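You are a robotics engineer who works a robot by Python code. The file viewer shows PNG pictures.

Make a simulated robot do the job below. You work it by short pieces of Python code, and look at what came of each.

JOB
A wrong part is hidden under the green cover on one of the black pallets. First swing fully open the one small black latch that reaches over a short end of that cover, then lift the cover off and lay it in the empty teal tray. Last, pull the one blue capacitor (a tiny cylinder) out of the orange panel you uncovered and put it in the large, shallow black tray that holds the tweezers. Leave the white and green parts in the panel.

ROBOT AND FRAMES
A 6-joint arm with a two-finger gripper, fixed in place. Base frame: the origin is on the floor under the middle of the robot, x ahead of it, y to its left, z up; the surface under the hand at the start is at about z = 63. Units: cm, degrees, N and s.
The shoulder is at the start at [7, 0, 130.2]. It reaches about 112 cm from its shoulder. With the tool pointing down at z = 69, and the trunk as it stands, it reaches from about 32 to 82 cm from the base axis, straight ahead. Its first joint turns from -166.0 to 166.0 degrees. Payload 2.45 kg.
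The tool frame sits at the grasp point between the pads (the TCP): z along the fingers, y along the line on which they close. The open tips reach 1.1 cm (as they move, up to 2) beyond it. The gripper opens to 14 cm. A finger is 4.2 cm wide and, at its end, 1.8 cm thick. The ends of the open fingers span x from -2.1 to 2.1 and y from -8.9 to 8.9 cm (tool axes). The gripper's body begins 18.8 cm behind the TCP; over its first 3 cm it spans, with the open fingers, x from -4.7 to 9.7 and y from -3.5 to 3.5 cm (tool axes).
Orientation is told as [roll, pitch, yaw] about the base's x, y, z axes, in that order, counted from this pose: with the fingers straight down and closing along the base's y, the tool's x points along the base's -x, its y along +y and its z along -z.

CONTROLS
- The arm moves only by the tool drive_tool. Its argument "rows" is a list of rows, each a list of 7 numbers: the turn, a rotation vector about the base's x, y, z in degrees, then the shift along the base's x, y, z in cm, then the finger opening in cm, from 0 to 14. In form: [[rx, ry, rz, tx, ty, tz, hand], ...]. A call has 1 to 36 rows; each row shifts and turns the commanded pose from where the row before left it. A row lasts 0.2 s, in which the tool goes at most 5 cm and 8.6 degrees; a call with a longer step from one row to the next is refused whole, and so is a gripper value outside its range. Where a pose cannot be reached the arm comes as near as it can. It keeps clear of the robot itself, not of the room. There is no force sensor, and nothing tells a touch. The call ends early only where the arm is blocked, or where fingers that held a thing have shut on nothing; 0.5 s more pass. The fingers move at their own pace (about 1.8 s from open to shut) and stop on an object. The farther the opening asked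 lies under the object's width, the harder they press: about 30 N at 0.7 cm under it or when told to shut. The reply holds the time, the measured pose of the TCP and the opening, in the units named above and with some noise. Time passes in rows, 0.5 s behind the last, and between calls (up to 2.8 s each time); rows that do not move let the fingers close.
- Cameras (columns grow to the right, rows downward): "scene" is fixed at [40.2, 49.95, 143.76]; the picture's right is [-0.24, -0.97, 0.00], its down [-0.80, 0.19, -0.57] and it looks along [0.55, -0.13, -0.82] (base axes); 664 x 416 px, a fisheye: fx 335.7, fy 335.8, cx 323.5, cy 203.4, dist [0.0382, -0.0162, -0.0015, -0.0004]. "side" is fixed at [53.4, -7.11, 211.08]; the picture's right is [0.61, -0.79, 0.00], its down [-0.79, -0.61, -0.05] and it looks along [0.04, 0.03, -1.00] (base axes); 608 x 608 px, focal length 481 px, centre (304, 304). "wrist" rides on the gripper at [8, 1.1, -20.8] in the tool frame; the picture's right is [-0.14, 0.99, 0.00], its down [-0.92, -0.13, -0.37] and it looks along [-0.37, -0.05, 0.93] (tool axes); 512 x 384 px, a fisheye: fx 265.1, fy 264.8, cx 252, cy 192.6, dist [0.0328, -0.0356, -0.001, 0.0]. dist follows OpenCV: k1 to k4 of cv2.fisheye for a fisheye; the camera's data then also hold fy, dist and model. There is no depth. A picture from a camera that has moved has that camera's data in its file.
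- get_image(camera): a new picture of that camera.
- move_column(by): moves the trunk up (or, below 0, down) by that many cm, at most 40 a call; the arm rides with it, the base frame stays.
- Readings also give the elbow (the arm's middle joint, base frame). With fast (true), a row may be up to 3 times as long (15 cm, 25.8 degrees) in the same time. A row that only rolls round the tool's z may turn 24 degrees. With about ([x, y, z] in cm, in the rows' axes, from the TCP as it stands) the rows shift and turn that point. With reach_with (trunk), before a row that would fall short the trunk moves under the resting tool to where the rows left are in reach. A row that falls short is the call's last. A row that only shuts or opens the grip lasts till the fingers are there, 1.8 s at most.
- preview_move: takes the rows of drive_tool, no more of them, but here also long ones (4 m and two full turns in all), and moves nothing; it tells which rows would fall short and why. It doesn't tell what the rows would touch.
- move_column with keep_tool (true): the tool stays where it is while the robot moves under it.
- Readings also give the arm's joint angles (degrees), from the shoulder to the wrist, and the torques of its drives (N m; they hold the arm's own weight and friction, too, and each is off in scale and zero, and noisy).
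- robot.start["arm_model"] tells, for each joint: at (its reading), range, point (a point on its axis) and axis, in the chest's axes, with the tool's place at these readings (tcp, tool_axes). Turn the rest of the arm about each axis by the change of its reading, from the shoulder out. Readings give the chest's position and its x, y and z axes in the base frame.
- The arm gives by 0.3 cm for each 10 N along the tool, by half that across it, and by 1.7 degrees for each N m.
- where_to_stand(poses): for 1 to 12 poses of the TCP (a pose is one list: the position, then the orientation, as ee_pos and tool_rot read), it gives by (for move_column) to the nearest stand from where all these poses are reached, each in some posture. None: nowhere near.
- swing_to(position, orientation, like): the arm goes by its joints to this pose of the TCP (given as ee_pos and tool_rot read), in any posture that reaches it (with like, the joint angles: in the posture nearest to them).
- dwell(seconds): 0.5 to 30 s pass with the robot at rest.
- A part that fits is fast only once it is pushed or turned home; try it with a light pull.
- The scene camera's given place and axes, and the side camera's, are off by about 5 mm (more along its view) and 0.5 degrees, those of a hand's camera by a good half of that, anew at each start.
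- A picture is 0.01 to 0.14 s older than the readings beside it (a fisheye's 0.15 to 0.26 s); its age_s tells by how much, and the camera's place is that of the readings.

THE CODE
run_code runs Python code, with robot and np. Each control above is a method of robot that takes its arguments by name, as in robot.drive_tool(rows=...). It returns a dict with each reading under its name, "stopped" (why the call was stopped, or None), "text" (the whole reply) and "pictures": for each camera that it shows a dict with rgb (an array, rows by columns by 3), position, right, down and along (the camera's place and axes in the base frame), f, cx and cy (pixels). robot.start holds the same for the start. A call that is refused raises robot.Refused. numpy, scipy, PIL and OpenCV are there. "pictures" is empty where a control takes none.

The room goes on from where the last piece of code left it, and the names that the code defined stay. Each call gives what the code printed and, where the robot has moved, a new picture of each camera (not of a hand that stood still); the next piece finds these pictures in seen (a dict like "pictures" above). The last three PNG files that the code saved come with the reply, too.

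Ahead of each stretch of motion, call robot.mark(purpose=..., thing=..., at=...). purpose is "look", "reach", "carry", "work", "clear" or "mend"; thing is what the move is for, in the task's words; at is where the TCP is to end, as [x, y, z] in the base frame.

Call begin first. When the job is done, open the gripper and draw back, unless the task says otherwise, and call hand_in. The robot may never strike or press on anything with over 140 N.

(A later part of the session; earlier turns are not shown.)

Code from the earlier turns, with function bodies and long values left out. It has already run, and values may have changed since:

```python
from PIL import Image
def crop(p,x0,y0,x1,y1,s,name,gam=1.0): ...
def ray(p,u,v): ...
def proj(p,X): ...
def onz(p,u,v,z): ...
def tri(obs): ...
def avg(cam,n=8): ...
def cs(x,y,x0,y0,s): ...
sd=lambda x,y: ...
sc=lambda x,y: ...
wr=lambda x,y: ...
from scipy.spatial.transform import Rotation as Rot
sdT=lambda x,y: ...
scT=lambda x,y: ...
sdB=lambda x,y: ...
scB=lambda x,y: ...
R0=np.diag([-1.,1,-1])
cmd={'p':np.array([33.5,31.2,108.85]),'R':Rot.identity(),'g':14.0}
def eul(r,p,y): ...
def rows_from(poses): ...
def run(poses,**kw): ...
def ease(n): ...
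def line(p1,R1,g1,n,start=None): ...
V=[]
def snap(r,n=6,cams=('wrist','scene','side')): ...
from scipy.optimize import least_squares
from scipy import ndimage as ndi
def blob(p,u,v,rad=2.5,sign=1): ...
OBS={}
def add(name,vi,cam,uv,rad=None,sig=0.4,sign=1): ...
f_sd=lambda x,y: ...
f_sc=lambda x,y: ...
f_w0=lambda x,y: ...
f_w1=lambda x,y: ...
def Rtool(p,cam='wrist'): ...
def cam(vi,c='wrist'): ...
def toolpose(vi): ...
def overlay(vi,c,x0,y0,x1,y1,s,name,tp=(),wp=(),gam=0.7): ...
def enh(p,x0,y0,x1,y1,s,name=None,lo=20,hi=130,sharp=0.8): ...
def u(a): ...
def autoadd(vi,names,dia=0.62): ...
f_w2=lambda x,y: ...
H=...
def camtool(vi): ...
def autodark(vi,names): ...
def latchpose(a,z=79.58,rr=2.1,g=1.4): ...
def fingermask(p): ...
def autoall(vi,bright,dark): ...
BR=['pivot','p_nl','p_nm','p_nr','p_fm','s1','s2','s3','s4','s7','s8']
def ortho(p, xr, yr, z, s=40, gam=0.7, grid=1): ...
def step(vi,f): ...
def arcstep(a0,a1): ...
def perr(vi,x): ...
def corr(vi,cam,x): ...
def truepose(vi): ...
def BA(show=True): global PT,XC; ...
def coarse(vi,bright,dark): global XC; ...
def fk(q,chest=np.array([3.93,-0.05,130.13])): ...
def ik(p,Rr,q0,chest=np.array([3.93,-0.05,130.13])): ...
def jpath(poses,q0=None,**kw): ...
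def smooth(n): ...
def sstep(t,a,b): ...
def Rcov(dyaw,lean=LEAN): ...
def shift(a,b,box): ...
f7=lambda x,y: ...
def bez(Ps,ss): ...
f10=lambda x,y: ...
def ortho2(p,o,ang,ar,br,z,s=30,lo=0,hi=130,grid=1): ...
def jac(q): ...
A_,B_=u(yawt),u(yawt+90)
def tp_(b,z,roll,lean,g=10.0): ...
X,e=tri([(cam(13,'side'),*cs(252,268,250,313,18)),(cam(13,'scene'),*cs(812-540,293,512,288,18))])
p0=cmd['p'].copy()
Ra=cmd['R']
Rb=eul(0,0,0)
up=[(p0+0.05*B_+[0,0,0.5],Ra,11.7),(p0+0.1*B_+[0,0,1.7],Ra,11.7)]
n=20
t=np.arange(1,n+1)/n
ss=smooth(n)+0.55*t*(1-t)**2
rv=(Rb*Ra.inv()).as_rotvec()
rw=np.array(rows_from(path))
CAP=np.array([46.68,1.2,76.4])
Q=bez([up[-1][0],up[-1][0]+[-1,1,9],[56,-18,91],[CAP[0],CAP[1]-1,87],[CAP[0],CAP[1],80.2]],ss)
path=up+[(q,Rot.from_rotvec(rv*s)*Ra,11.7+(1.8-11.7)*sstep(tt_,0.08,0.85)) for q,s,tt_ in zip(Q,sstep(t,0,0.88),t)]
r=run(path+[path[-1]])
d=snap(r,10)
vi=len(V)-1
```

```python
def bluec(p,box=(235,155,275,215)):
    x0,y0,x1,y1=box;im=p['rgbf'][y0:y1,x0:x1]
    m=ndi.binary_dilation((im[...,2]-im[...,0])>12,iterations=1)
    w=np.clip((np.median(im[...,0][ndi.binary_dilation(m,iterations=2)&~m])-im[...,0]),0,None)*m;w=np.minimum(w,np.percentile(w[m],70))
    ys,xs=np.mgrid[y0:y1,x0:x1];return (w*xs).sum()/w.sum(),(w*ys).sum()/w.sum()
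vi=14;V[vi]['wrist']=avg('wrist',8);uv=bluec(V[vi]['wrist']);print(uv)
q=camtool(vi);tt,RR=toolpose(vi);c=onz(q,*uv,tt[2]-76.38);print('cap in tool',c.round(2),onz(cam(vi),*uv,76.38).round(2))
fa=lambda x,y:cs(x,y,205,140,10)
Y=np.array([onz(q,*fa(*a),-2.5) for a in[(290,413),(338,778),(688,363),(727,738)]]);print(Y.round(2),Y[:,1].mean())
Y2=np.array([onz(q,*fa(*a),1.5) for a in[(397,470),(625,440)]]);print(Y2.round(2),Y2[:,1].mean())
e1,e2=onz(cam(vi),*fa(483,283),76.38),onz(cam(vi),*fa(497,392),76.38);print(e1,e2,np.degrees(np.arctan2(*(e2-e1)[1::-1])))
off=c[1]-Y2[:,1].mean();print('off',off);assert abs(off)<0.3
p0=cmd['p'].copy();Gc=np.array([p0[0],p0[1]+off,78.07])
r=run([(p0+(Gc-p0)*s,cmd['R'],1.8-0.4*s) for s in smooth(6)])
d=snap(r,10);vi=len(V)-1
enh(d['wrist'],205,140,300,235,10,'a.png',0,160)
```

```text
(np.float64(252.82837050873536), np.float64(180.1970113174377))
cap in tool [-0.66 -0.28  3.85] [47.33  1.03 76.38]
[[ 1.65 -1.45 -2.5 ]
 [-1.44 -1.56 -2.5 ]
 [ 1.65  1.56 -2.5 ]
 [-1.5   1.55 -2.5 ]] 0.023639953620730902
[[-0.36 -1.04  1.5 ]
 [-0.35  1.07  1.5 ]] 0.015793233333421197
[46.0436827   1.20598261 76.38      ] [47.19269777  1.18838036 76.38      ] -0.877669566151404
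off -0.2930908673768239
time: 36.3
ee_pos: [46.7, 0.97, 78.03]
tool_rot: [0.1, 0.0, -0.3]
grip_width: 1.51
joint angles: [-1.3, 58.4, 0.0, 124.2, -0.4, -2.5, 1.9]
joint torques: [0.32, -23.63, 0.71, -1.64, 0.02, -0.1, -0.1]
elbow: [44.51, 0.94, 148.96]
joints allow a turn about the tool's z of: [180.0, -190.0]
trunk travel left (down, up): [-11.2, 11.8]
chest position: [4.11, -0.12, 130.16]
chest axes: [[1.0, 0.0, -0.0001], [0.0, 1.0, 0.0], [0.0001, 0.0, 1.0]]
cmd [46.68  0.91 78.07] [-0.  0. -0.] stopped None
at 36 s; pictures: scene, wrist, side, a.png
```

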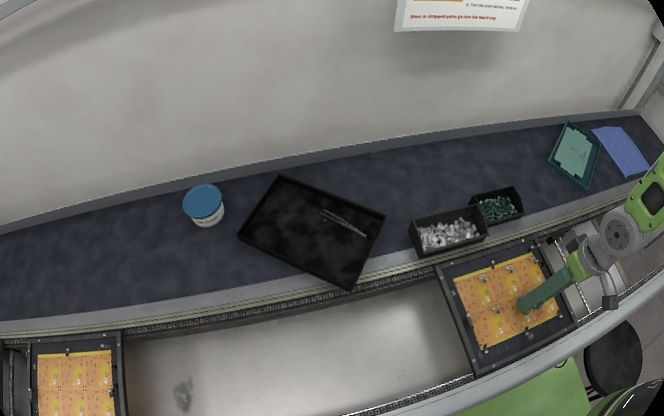

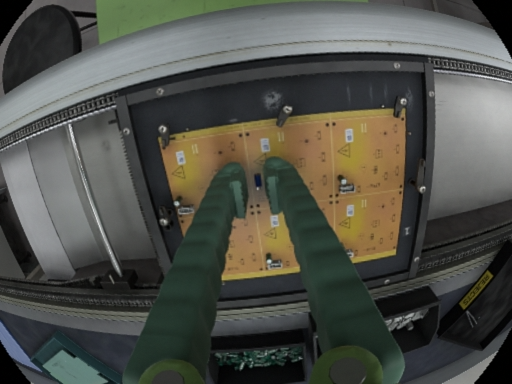

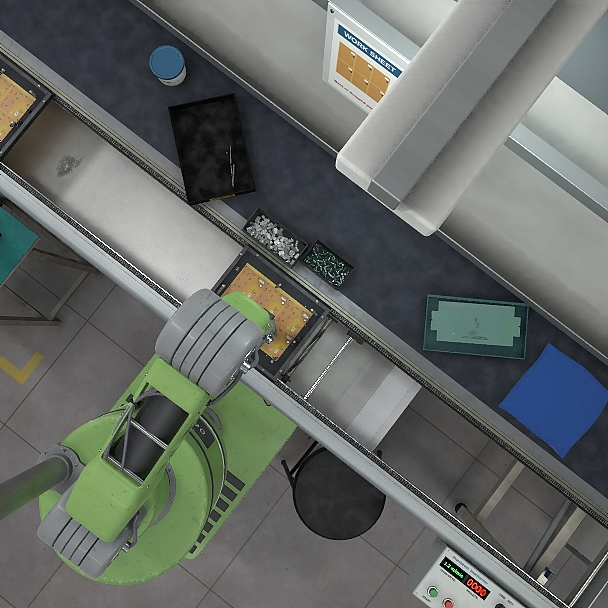

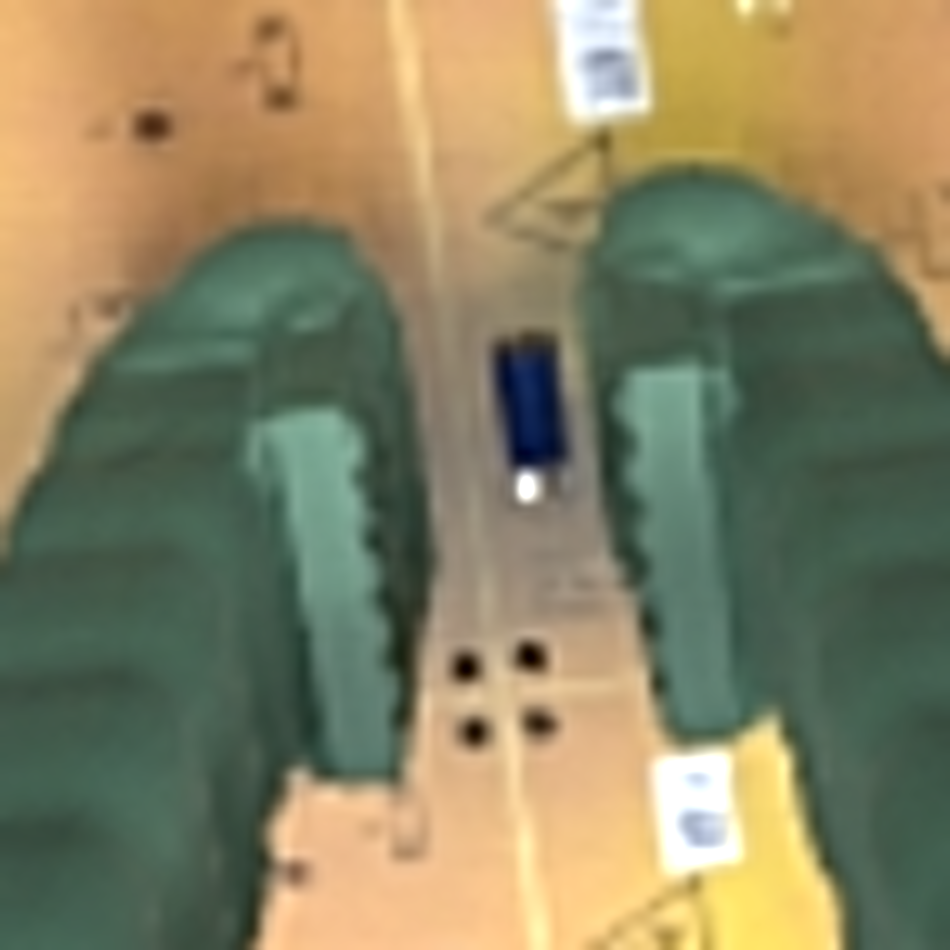

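```python
vi=15;V[vi]['wrist']=avg('wrist',8)
def bluec(p,box=(235,155,275,215)):
    x0,y0,x1,y1=box;im=p['rgbf'][y0:y1,x0:x1]
    w=np.clip(im[...,2]-np.maximum(im[...,0],im[...,1])-3,0,20)
    ys,xs=np.mgrid[y0:y1,x0:x1];return (w*xs).sum()/w.sum(),(w*ys).sum()/w.sum()
uv=bluec(V[vi]['wrist']);q=camtool(vi);tt,RR=toolpose(vi);c=onz(q,*uv,tt[2]-76.38);print(uv,c.round(2))
Y2=np.array([onz(q,*fa(*a),1.6) for a in[(414,415),(591,390)]]);print(Y2.round(2))
off=c[1]-Y2[:,1].mean();print(off);assert 0.15<off<0.32
Gc=cmd['p']+[0,off,-0.07]
r=run([(Gc,cmd['R'],1.4),(Gc,cmd['R'],0.0),(Gc,cmd['R'],0.0)])
d=snap(r,10);vi=len(V)-1
enh(d['wrist'],205,140,300,235,10,'a.png',0,140)
enh(d['scene'],495,275,565,335,12,'b.png',0,200)
```

```text
(np.float64(257.59879548949255), np.float64(180.50935417734496)) [-0.14  0.32  1.65]
[[-0.03 -0.74  1.6 ]
 [-0.01  0.89  1.6 ]]
0.24371758427866036
time: 37.5
ee_pos: [46.73, 1.24, 78.01]
tool_rot: [0.1, 0.0, -0.3]
grip_width: 0.02
joint angles: [-1.6, 58.2, 0.0, 124.4, -0.1, -2.5, 2.0]
joint torques: [-0.1, -22.56, 0.17, -1.9, -0.1, -0.03, 0.0]
elbow: [44.77, 1.04, 148.64]
joints allow a turn about the tool's z of: [180.0, -190.0]
trunk travel left (down, up): [-11.2, 11.8]
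chest position: [4.08, -0.11, 130.16]
chest axes: [[1.0, 0.0, 0.0001], [0.0, 1.0, 0.0], [-0.0001, 0.0, 1.0]]
cmd [46.68  1.15 78.  ] [-0.  0. -0.] stopped None
at 38 s; pictures: scene, wrist, side, a.png, b.png
```

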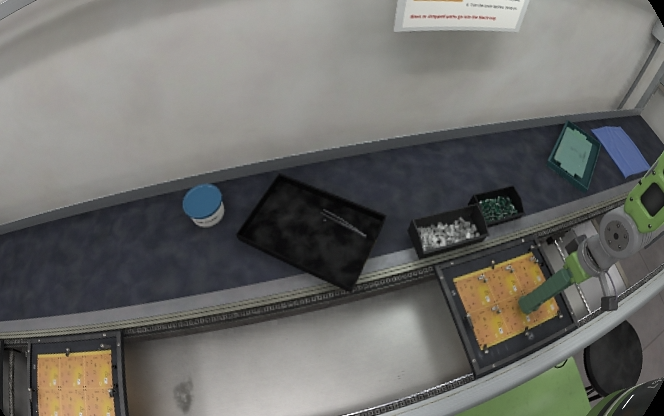

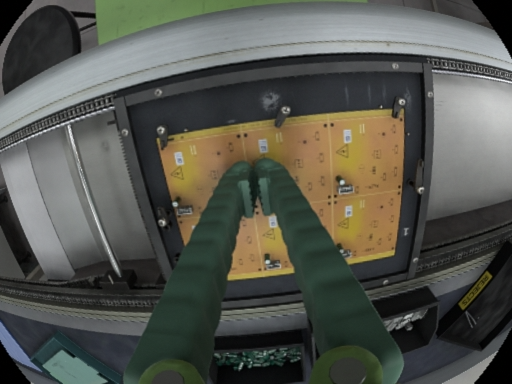

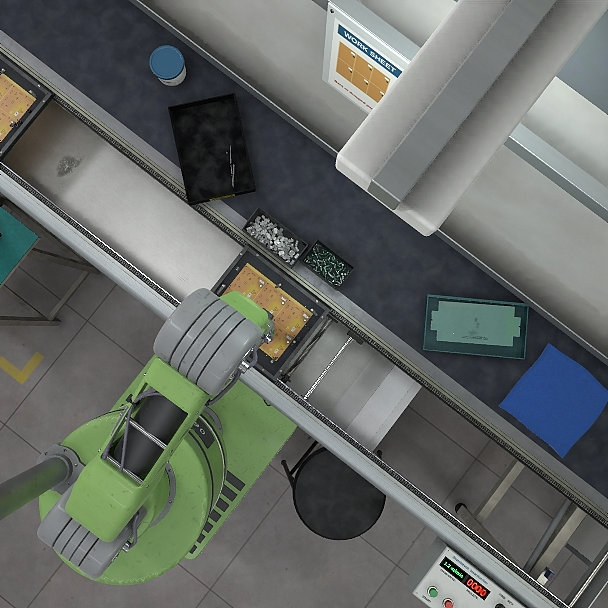

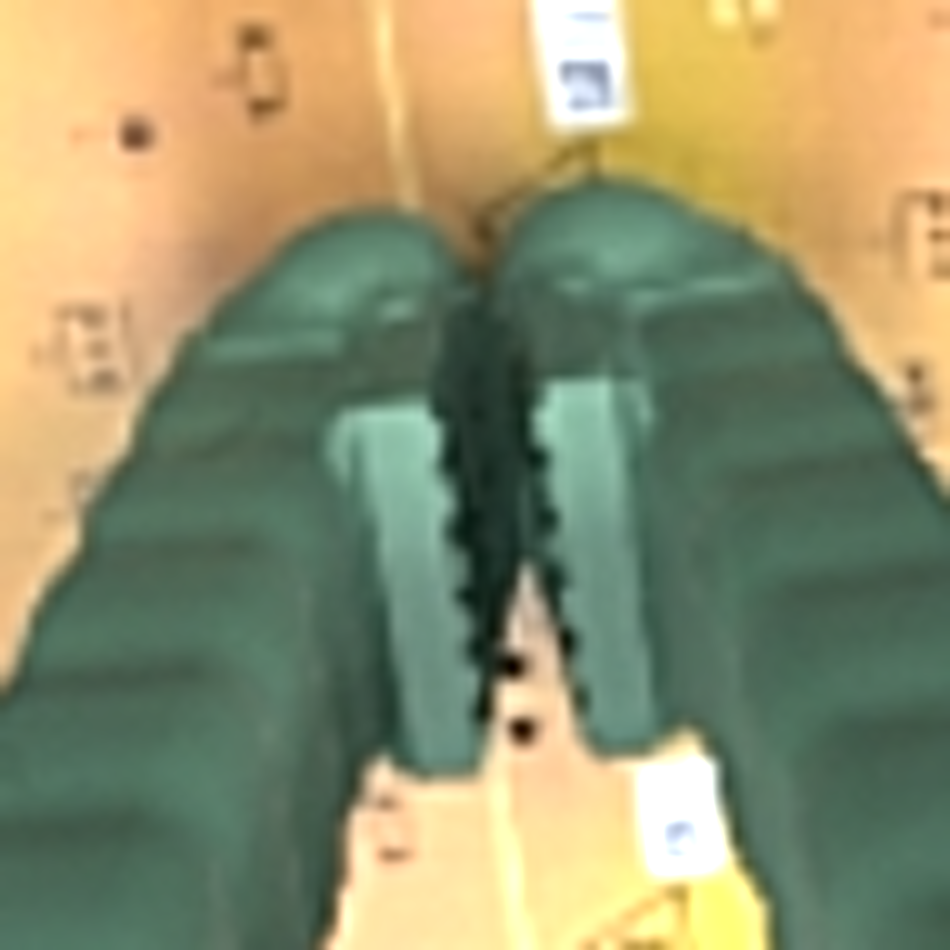

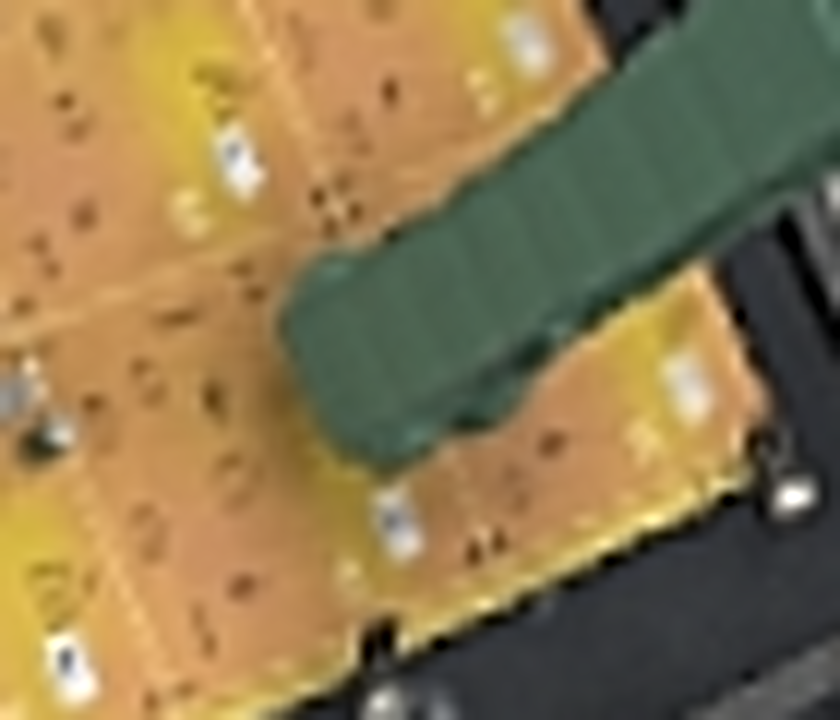

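```python
enh(V[16]['wrist'],238,160,275,215,16,'c.png',0,60)
robot.mark(purpose='work',thing='blue capacitor',at=[float(Gc[0]),float(Gc[1]),82.0])
r=run([(Gc+[0,0,z],cmd['R'],0.0) for z in(0.1,0.3,0.55,0.85,1.25,1.85,2.6,3.3,3.8,4.0)])
d=snap(r,10);vi=len(V)-1
enh(d['wrist'],205,130,300,225,10,'a.png',0,180)
enh(d['scene'],495,275,565,335,12,'b.png',0,200)
```

```text
time: 39.8
ee_pos: [46.73, 1.14, 81.96]
tool_rot: [0.1, 0.0, -0.3]
grip_width: 0.02
joint angles: [-1.7, 52.5, 0.0, 127.1, -0.3, 0.5, 2.3]
joint torques: [0.13, -22.57, -0.02, -2.63, -0.09, 0.04, -0.04]
elbow: [42.23, 1.11, 152.16]
joints allow a turn about the tool's z of: [330.0, -330.0]
trunk travel left (down, up): [-11.2, 11.8]
chest position: [4.09, -0.1, 130.16]
chest axes: [[1.0, 0.0, 0.0], [0.0, 1.0, -0.0001], [0.0, 0.0001, 1.0]]
cmd [46.68  1.15 82.  ] [-0.  0. -0.] stopped None
at 40 s; pictures: scene, wrist, side, c.png, a.png, b.png
```

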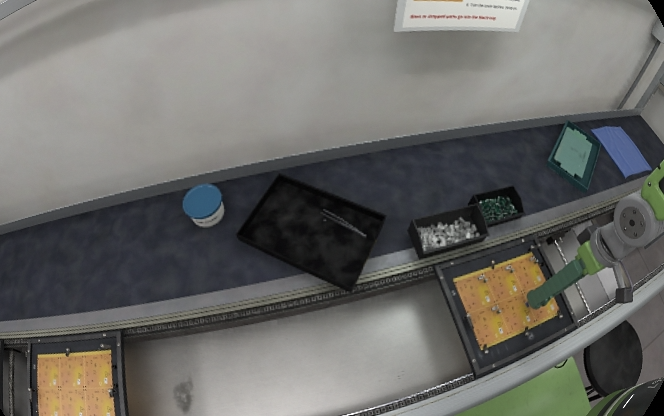

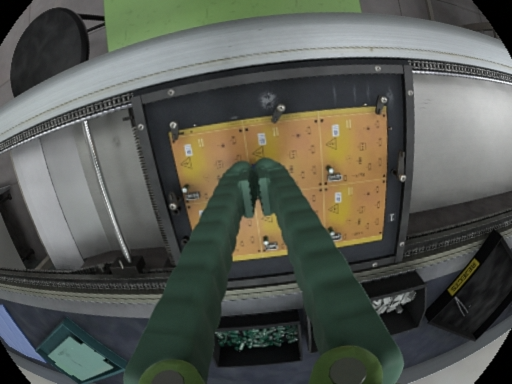

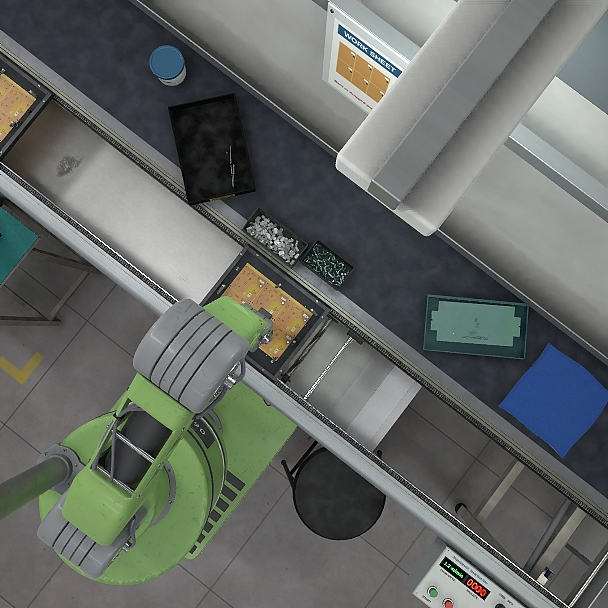

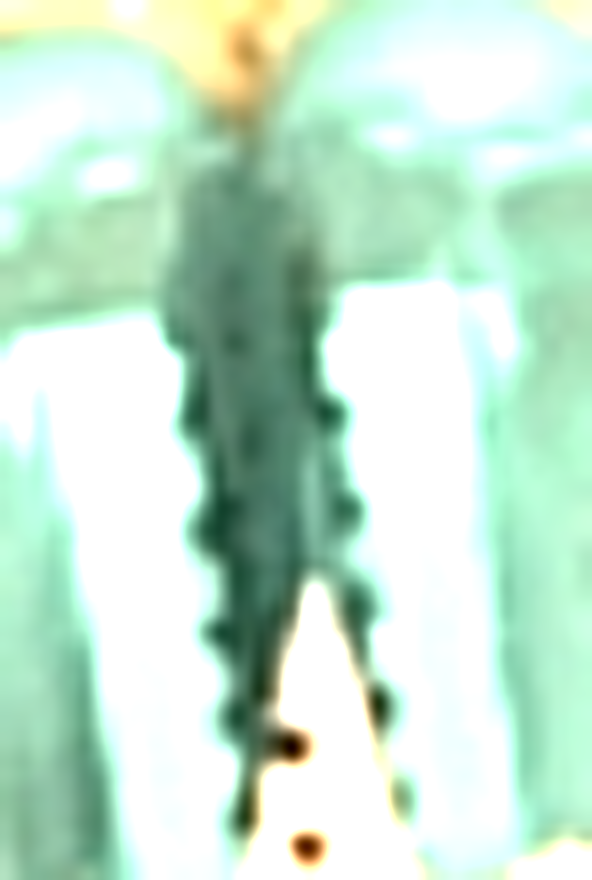

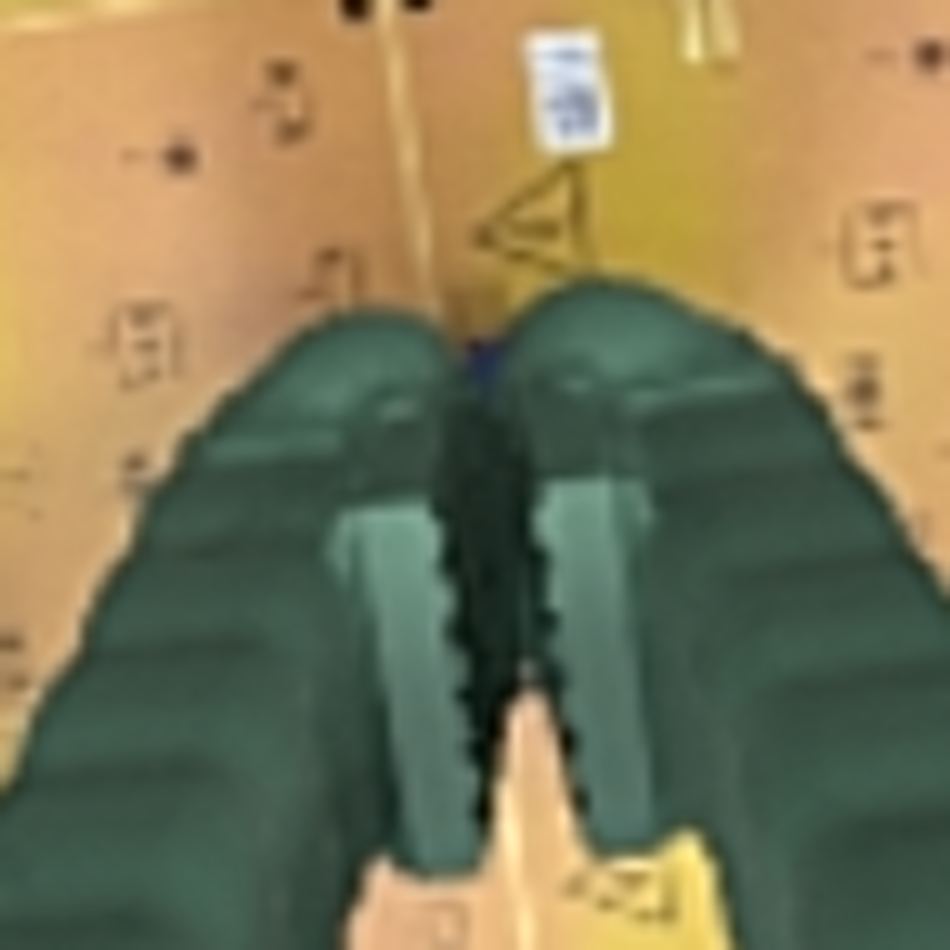

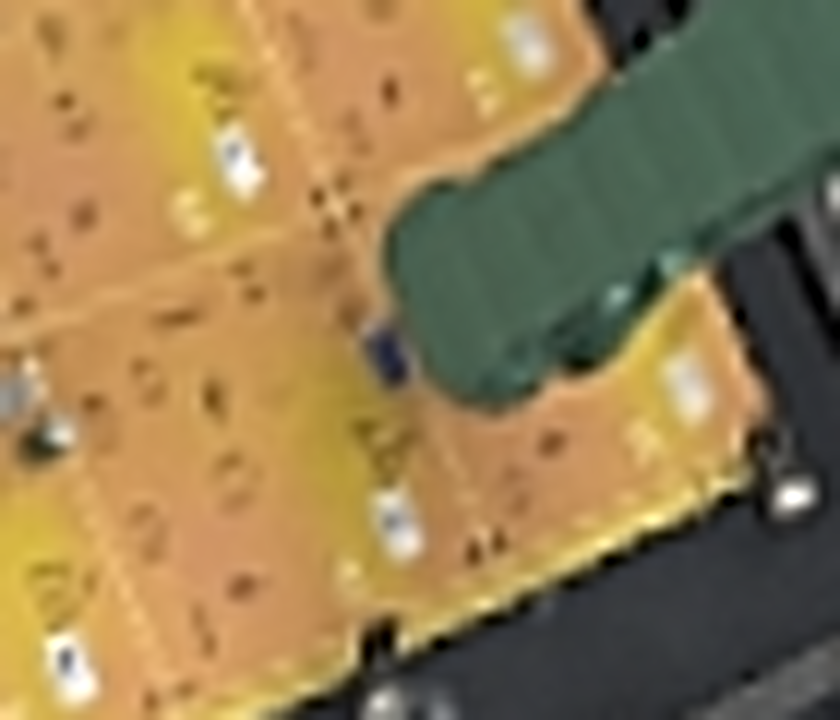

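```python
Gc=np.array([46.62,1.15,78.02])
robot.mark(purpose='mend',thing='blue capacitor',at=[float(v) for v in Gc])
p0=cmd['p'].copy();n=15;path=[]
for i in range(1,n+1):
    t=i/n;tr=min(1,t/0.87);s=0.55*tr+0.45*sstep(tr,0,1)
    path.append((p0+(Gc-p0)*sstep(t,0.15,1),eul(0,0,90*s),2.3))
rw=np.array(rows_from(path));print(np.linalg.norm(rw[:,:3],axis=1).round(1),[round(p[0][2],2) for p in path])
# keep the tips above the part until the turn is over
zs=np.interp(np.arange(1,18),[0,3,12,14,15,16,17],[82,81.7,79.0,78.45,78.22,78.08,78.02])
path=[(np.r_[(p0+(Gc-p0)*min(1,(i+1)/12))[:2],z],path[min(i,14)][1],2.3) for i,z in enumerate(zs)]
r=run(path)
d=snap(r,10);vi=len(V)-1
enh(d['wrist'],205,140,300,235,10,'a.png',0,160)
enh(d['scene'],495,275,565,335,12,'b.png',0,200)
```

```text
[4.5 5.7 6.7 7.4 8.  8.3 8.4 8.3 8.  7.5 6.7 5.7 4.5 0.2 0. ] [np.float64(82.0), np.float64(82.0), np.float64(81.96), np.float64(81.8), np.float64(81.52), np.float64(81.17), np.float64(80.75), np.float64(80.3), np.float64(79.83), np.float64(79.38), np.float64(78.95), np.float64(78.58), np.float64(78.28), np.float64(78.09), np.float64(78.02)]
time: 43.6
ee_pos: [46.47, 1.17, 78.16]
tool_rot: [0.1, 0.0, 89.8]
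grip_width: 2.3
joint angles: [-1.6, 58.2, 0.0, 124.5, -0.2, -2.6, -88.1]
joint torques: [0.53, -23.03, 0.11, -1.6, -0.1, -0.11, -0.03]
elbow: [44.73, 0.86, 148.74]
joints allow a turn about the tool's z of: [270.0, -90.0]
trunk travel left (down, up): [-11.2, 11.8]
chest position: [4.09, -0.11, 130.16]
chest axes: [[1.0, 0.0, 0.0], [0.0, 1.0, 0.0], [0.0, 0.0, 1.0]]
cmd [46.62  1.15 78.02] [ 0.  0. 90.] stopped None
at 44 s; pictures: scene, wrist, side, a.png, b.png
```

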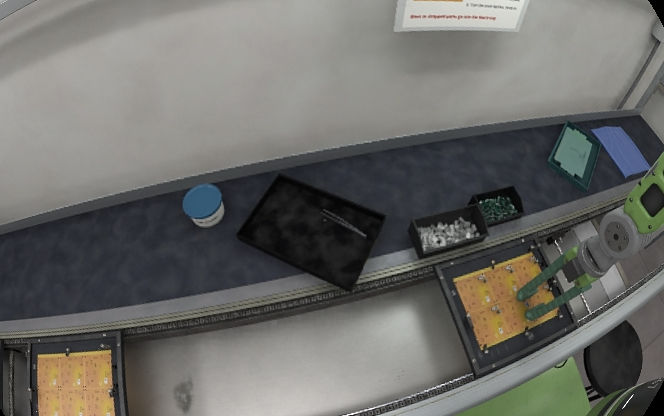

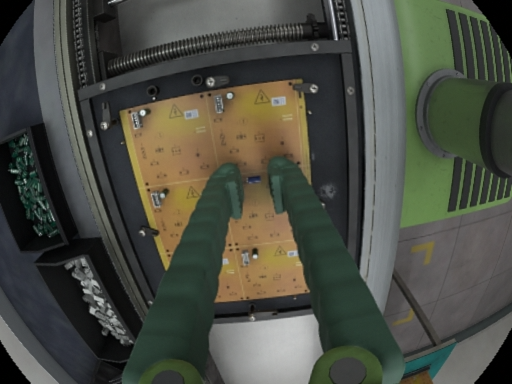

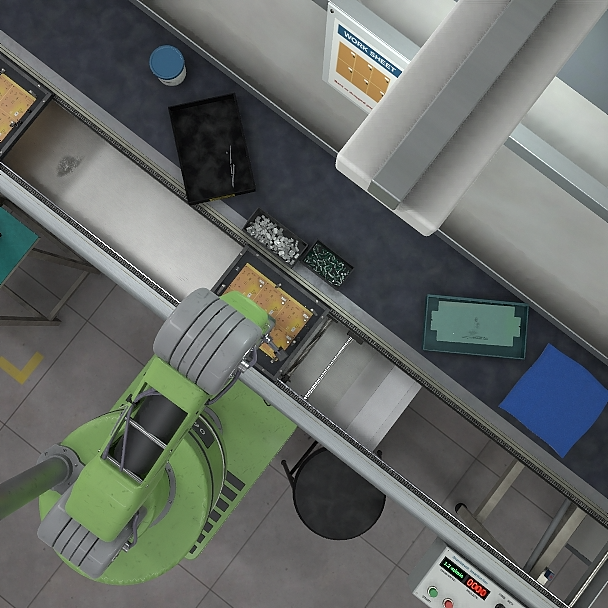

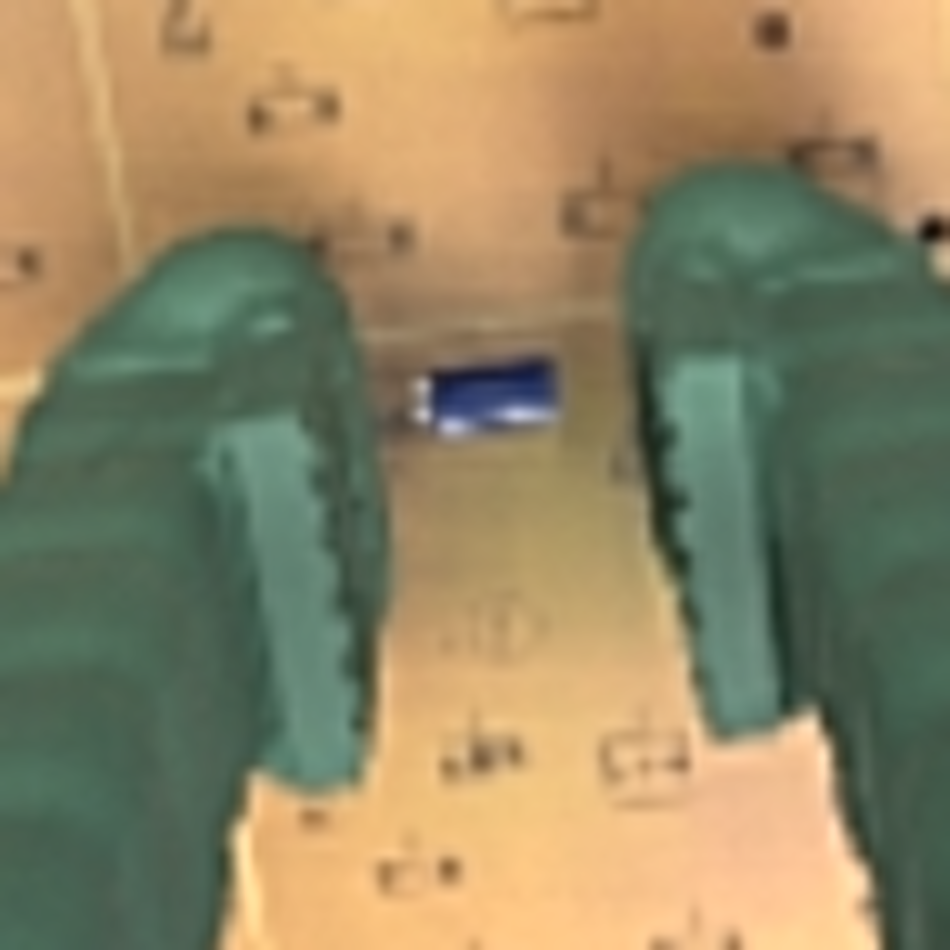

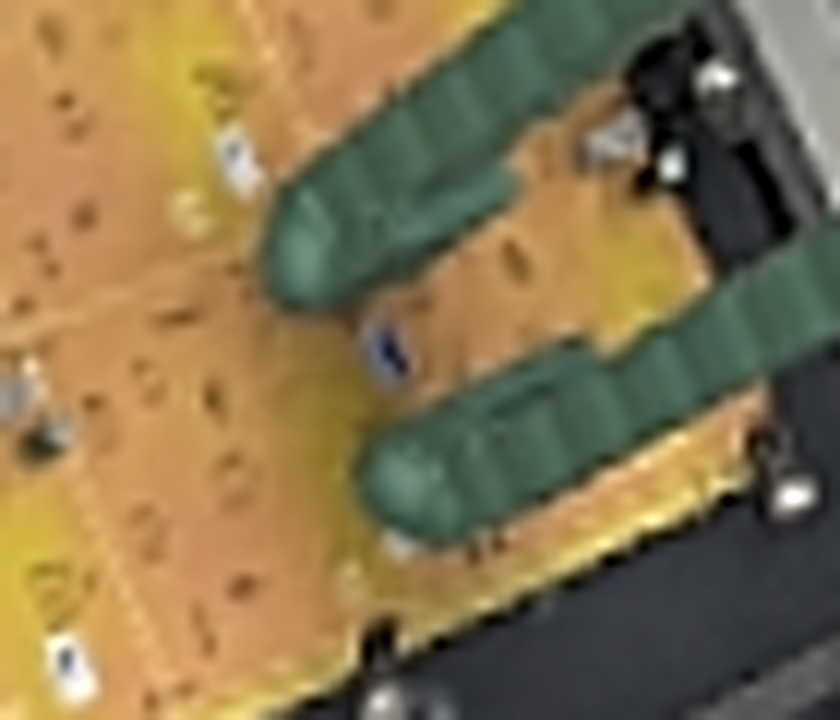

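```python
V[18]['wrist']=avg('wrist',8)
def pnp(vi):
    keep=dict(OBS)
    if vi>13: autoall(vi,BR+['s6','s5'],list(H))
    ks=[k for k in OBS if k[1]==vi and k[2]=='wrist' and k[0] in PT];uv=np.array([OBS[k][0] for k in ks]);X=np.array([PT[k[0]] for k in ks])
    OBS.clear();OBS.update(keep)
    p=corr(vi,'wrist',XC[:18]);t,R=toolpose(vi);qt=camtool(0)
    def mk(e):
        q=dict(p);E=Rot.from_rotvec(e[3:],degrees=True).as_matrix()@R
        q['position']=t+e[:3]+E@qt['position']
        for k in('right','down','along'): q[k]=E@qt[k]
        return q
    s=least_squares(lambda e:(proj(mk(e),X)-uv).ravel(),np.zeros(6),loss='soft_l1',f_scale=.3)
    print(vi,len(ks),'tcp',(t+s.x[:3]).round(2),'read',t,'cmd',V[vi]['cmd']['p'].round(2),s.x[3:].round(2),np.abs(s.fun).mean().round(2),V[vi]['r']['joint torques'][1])
    return mk(s.x)
for vi in(2,3,4,14,15,16,17,18): q=pnp(vi)
q14,q15,q18=pnp(14),pnp(15),pnp(18)
print(tri([(q14,*bluec(V[14]['wrist'])),(q15,*bluec(V[15]['wrist'])),(q18,*fa(493,397))]))
```

```text
2 23 tcp [50.41 15.42 81.99] read [50.41 15.21 82.  ] cmd [50.29 15.21 82.  ] [ 0.17 -0.01 -0.34] 0.13 -24.49
3 18 tcp [50.25 15.53 79.46] read [50.13 15.38 79.45] cmd [50.12 15.37 79.25] [0.29 0.23 0.06] 0.1 -21.13
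4 15 tcp [49.52 15.27 79.57] read [49.31 15.11 79.49] cmd [49.33 15.01 79.58] [0.12 0.14 2.25] 0.08 -24.48
14 20 tcp [46.63  1.21 80.39] read [46.67  1.3  80.23] cmd [46.68  1.2  80.2 ] [-0.39 -0.03  0.11] 0.35 -22.79
15 19 tcp [46.65  0.84 78.22] read [46.7   0.97 78.03] cmd [46.68  0.91 78.07] [-0.88 -0.34 -0.01] 0.43 -23.63
16 18 tcp [46.6   1.02 78.22] read [46.73  1.24 78.01] cmd [46.68  1.15 78.  ] [-0.84 -0.28  0.03] 0.25 -22.56
17 18 tcp [46.55  1.08 81.97] read [46.73  1.14 81.96] cmd [46.68  1.15 82.  ] [-0.93 -0.26  0.  ] 0.33 -22.57
18 13 tcp [46.64  1.18 78.16] read [46.47  1.17 78.16] cmd [46.62  1.15 78.02] [-0.06  0.19  0.29] 0.53 -23.03
14 20 tcp [46.63  1.21 80.39] read [46.67  1.3  80.23] cmd [46.68  1.2  80.2 ] [-0.39 -0.03  0.11] 0.35 -22.79
15 19 tcp [46.65  0.84 78.22] read [46.7   0.97 78.03] cmd [46.68  0.91 78.07] [-0.88 -0.34 -0.01] 0.43 -23.63
18 13 tcp [46.64  1.18 78.16] read [46.47  1.17 78.16] cmd [46.62  1.15 78.02] [-0.06  0.19  0.29] 0.53 -23.03
(array([46.7988575 ,  1.15926971, 76.69155322]), [0.36, 0.14, 0.24])
at 44 s; pictures: none, as the robot has not moved
```

```python
p0=cmd['p'].copy()
r=run([(p0+[0.14,0,-0.1],cmd['R'],2.3),(p0+[0.14,0,-0.27],cmd['R'],2.0)])
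d=snap(r,10);vi=len(V)-1
enh(d['wrist'],225,160,285,205,16,'a.png',0,160)
```

```text
time: 44.6
ee_pos: [46.81, 1.12, 78.06]
tool_rot: [0.0, 0.0, 89.9]
grip_width: 1.9
joint angles: [-1.7, 58.4, 0.0, 124.2, 0.0, -2.7, -88.3]
joint torques: [0.52, -20.09, 0.36, -1.59, -0.07, -0.25, -0.07]
elbow: [44.34, 1.24, 148.48]
joints allow a turn about the tool's z of: [270.0, -90.0]
trunk travel left (down, up): [-11.2, 11.8]
chest position: [4.04, -0.11, 130.17]
chest axes: [[1.0, 0.0, 0.0004], [0.0, 1.0, 0.0], [-0.0004, 0.0, 1.0]]
cmd [46.76  1.15 77.75] [ 0.  0. 90.] stopped None
at 45 s; pictures: scene, wrist, side, a.png
```

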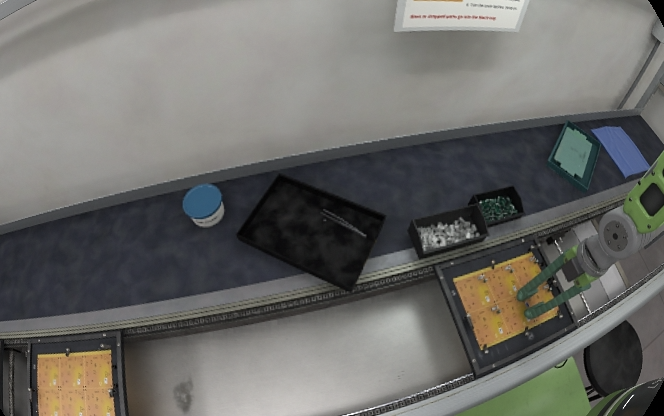

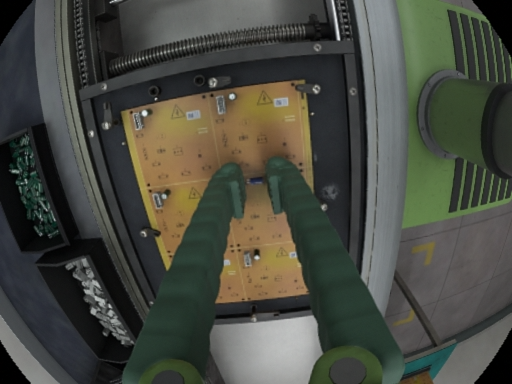

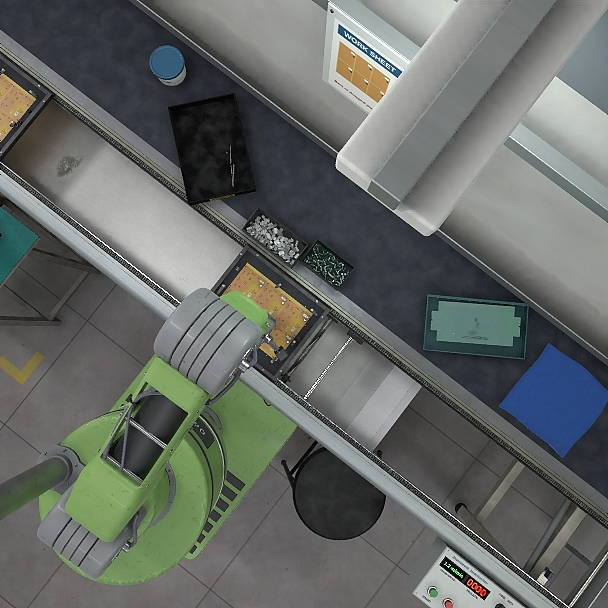

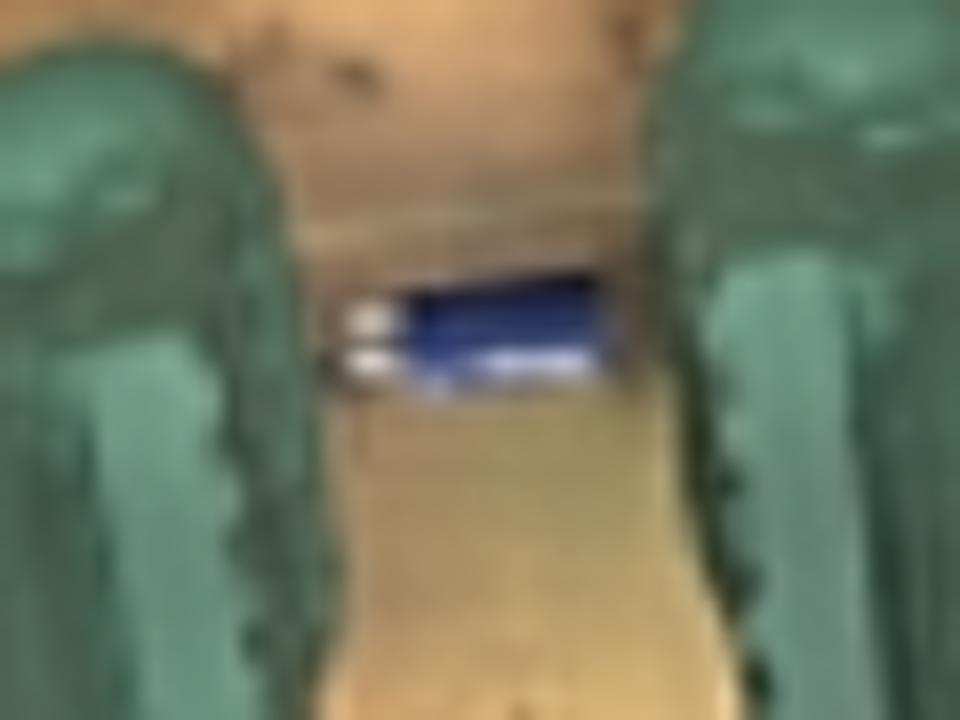

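```python
r=run([(cmd['p'],cmd['R'],0.0),(cmd['p'],cmd['R'],0.0)])
d=snap(r,10);vi=len(V)-1
enh(d['wrist'],225,160,285,205,16,'a.png',0,140)
enh(d['scene'],505,285,550,325,20,'b.png',0,180)
```

```text
time: 46.0
ee_pos: [46.64, 1.21, 78.54]
tool_rot: [0.1, 0.0, 89.9]
grip_width: 0.01
joint angles: [-1.7, 57.8, 0.0, 124.4, 0.0, -2.0, -88.3]
joint torques: [0.13, -16.18, 0.43, -2.22, -0.04, -0.48, -0.03]
elbow: [44.3, 0.96, 148.76]
joints allow a turn about the tool's z of: [270.0, -90.0]
trunk travel left (down, up): [-11.2, 11.8]
chest position: [3.88, 0.04, 130.06]
chest axes: [[1.0, 0.0, 0.0008], [0.0, 1.0, 0.0], [-0.0008, 0.0, 1.0]]
cmd [46.76  1.15 77.75] [ 0.  0. 90.] stopped None
at 46 s; pictures: scene, wrist, side, a.png, b.png
```

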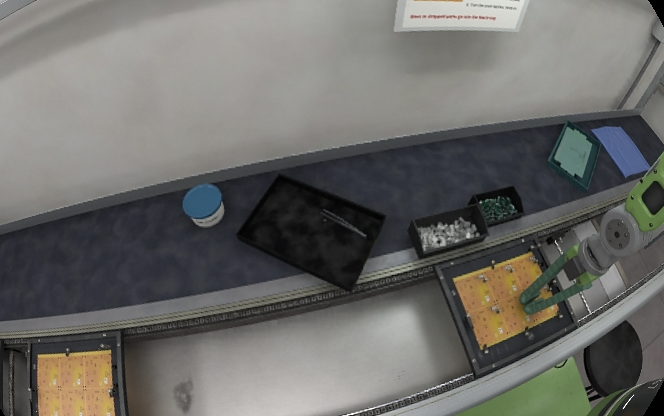

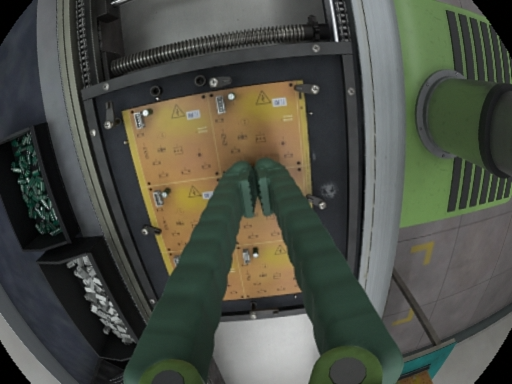

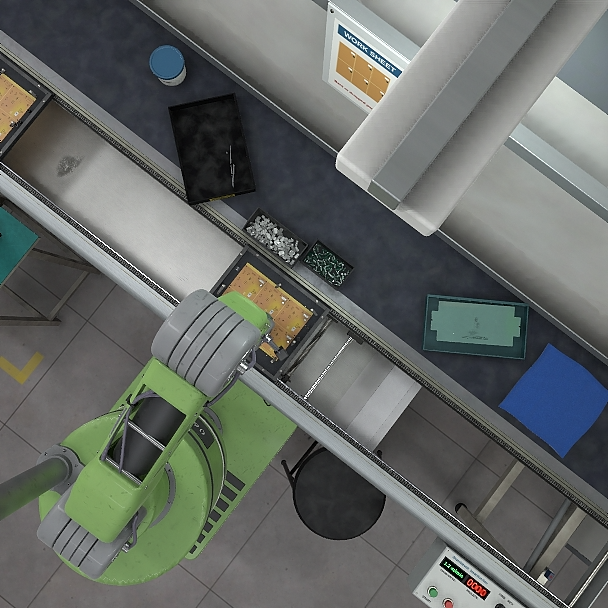

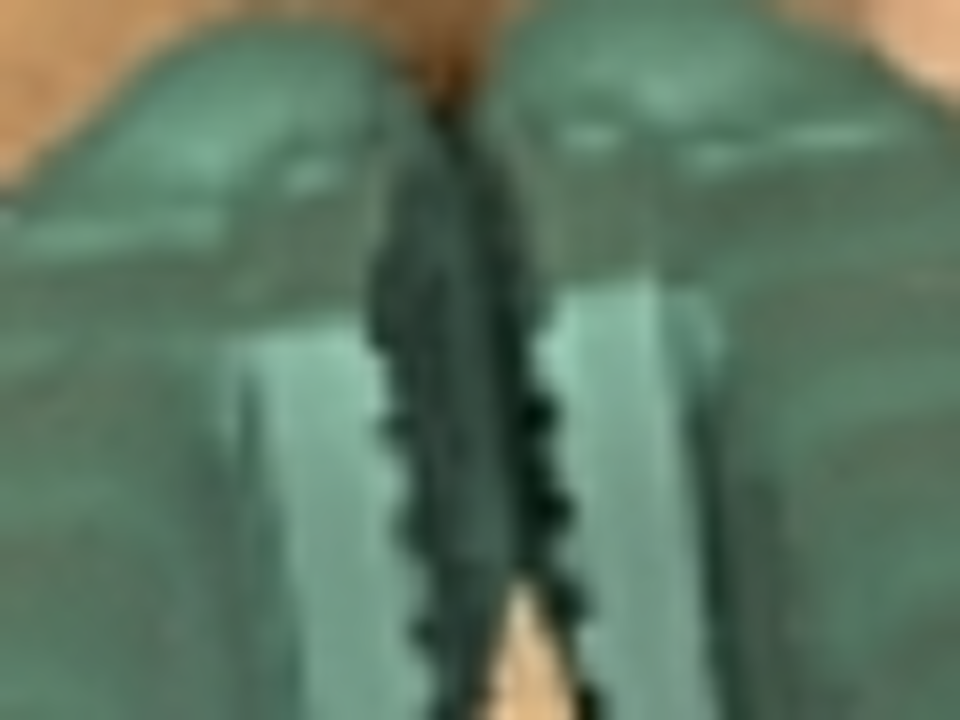

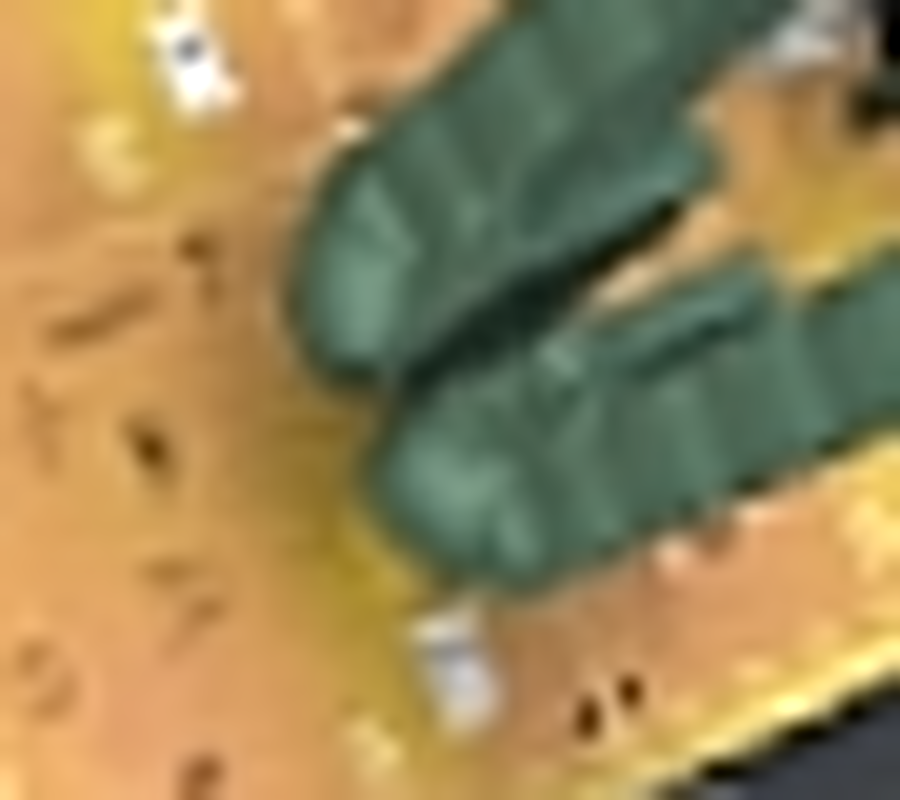

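```python
V[20]['wrist']=avg('wrist',8)
QT=camtool(0)
def mkcam(vi,t,E):
    q=dict(V[vi]['wrist']);q['position']=t+E@QT['position']
    for k in('right','down','along'): q[k]=E@QT[k]
    return q
def hp(p):
    g=np.log(p['rgbf'].mean(2)+8);return ndi.gaussian_filter(g,1.0)-ndi.gaussian_filter(g,4)
REF=19;tREF=np.array([46.78,1.17,78.03]);RREF=eul(0,0,90).as_matrix()@R0
def relpose(vi,ref=REF):
    q0=mkcam(ref,tREF,RREF)
    X,Y=np.meshgrid(np.arange(41.0,58.6,.09),np.arange(-7.6,16.7,.09));W=np.stack([X.ravel(),Y.ravel(),np.full(X.size,76.04)],1)
    keep=np.ones(len(W),bool)
    for cx_,cy_ in[(48,-6),(48,9.6),(56,-6),(56,1.8),(56,9.6),(41,4.5),(41,15.5),(41,-6.5),(58,5),(48,17)]: keep&=np.hypot(W[:,0]-cx_,W[:,1]-cy_)>2.0
    t,R=toolpose(vi);q1=mkcam(vi,t,R)
    for q in(q0,q1):
        m=ndi.binary_dilation(ndi.binary_opening(fingermask(q),iterations=2),iterations=10);uv=proj(q,W)
        keep&=ndi.map_coordinates(m.astype(float),uv.T[::-1],order=0,cval=1)<.5
    W=W[keep];h0=ndi.map_coordinates(hp(q0),proj(q0,W).T[::-1],order=1);H1=hp(q1)
    f=lambda e:ndi.map_coordinates(H1,proj(mkcam(vi,t+e[:3],Rot.from_rotvec(e[3:],degrees=True).as_matrix()@R),W).T[::-1],order=1)-h0
    s=least_squares(f,np.zeros(6)+1e-2,diff_step=None,x_scale=[.05]*3+[.2]*3,loss='soft_l1',f_scale=.05)
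    E=Rot.from_rotvec(s.x[3:],degrees=True).as_matrix()@R
    print(vi,'tcp',(t+s.x[:3]).round(3),Rot.from_matrix(E@R0.T).as_euler('xyz',degrees=True).round(2),'cmd',V[vi]['cmd']['p'].round(2),'g',V[vi]['r']['grip_width'],'tq',V[vi]['r']['joint torques'][1],'fit',round(np.std(s.fun)/np.std(h0),2))
    return mkcam(vi,t+s.x[:3],E)
for vi in(14,15,16,17,18,19,20): relpose(vi)
```

```text
14 tcp [46.581  1.217 80.31 ] [ 0.1  -0.37 -0.31] cmd [46.68  1.2  80.2 ] g 1.95 tq -22.79 fit 0.74
15 tcp [46.635  0.851 78.076] [ 0.03 -0.24 -0.37] cmd [46.68  0.91 78.07] g 1.51 tq -23.63 fit 0.78
16 tcp [46.583  1.043 78.085] [-0.11 -0.23 -0.34] cmd [46.68  1.15 78.  ] g 0.02 tq -22.56 fit 0.73
17 tcp [46.533  1.046 81.833] [-0.1 -0.2 -0.4] cmd [46.68  1.15 82.  ] g 0.02 tq -22.57 fit 0.72
18 tcp [46.625  1.274 78.136] [3.100e-01 2.000e-02 8.981e+01] cmd [46.62  1.15 78.02] g 2.3 tq -23.03 fit 0.34
19 tcp [46.78  1.17 78.03] [-0. -0. 90.] cmd [46.76  1.15 77.75] g 1.9 tq -20.09 fit 0.0
20 tcp [46.664  1.17  78.443] [ 4.000e-02 -8.000e-02  9.008e+01] cmd [46.76  1.15 77.75] g 0.01 tq -16.18 fit 0.55
at 46 s; pictures: none, as the robot has not moved
```

```python
ims=[];ims2=[]
for g in(0.4,0.75):
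    r=run([(cmd['p'],cmd['R'],g)])
    d=snap(r,10,('wrist','scene'));vi=len(V)-1;relpose(vi)
    ims.append(enh(d['wrist'],235,160,275,205,14,None,0,120));ims2.append(enh(d['scene'],512,288,542,320,18,None,0,160))
Image.fromarray(np.hstack(ims)).save('a.png');Image.fromarray(np.hstack(ims2)).save('b.png')
```

```text
time: 46.7
ee_pos: [46.66, 1.22, 78.54]
tool_rot: [0.2, 0.0, 89.9]
grip_width: 0.01
joint angles: [-1.7, 57.8, 0.0, 124.3, -0.1, -1.8, -88.3]
joint torques: [0.45, -16.06, 0.3, -2.25, -0.06, -0.32, -0.04]
elbow: [44.3, 0.96, 148.76]
joints allow a turn about the tool's z of: [270.0, -90.0]
trunk travel left (down, up): [-11.2, 11.8]
chest position: [3.88, 0.04, 130.06]
chest axes: [[1.0, 0.0, 0.0008], [0.0, 1.0, 0.0], [-0.0008, 0.0, 1.0]]
cmd [46.76  1.15 77.75] [ 0.  0. 90.] stopped None
21 tcp [46.685  1.172 78.445] [ 2.000e-01 -6.000e-02  9.009e+01] cmd [46.76  1.15 77.75] g 0.01 tq -16.06 fit 0.57
time: 47.9
ee_pos: [46.73, 1.07, 78.04]
tool_rot: [-0.2, 0.0, 90.1]
grip_width: 0.6
joint angles: [-1.6, 58.5, 0.0, 124.4, -0.2, -3.0, -88.3]
joint torques: [0.96, -19.16, 0.15, -1.26, -0.06, 0.13, -0.01]
elbow: [44.3, 1.26, 148.44]
joints allow a turn about the tool's z of: [270.0, -90.0]
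trunk travel left (down, up): [-11.2, 11.8]
chest position: [3.93, 0.05, 130.06]
chest axes: [[1.0, 0.0, 0.0004], [0.0, 1.0, -0.0001], [-0.0004, 0.0001, 1.0]]
cmd [46.76  1.15 77.75] [ 0.  0. 90.] stopped None
22 tcp [47.     1.156 77.995] [-8.000e-02 -7.000e-02  9.022e+01] cmd [46.76  1.15 77.75] g 0.6 tq -19.16 fit 0.67
at 48 s; pictures: scene, wrist, side, a.png, b.png
```

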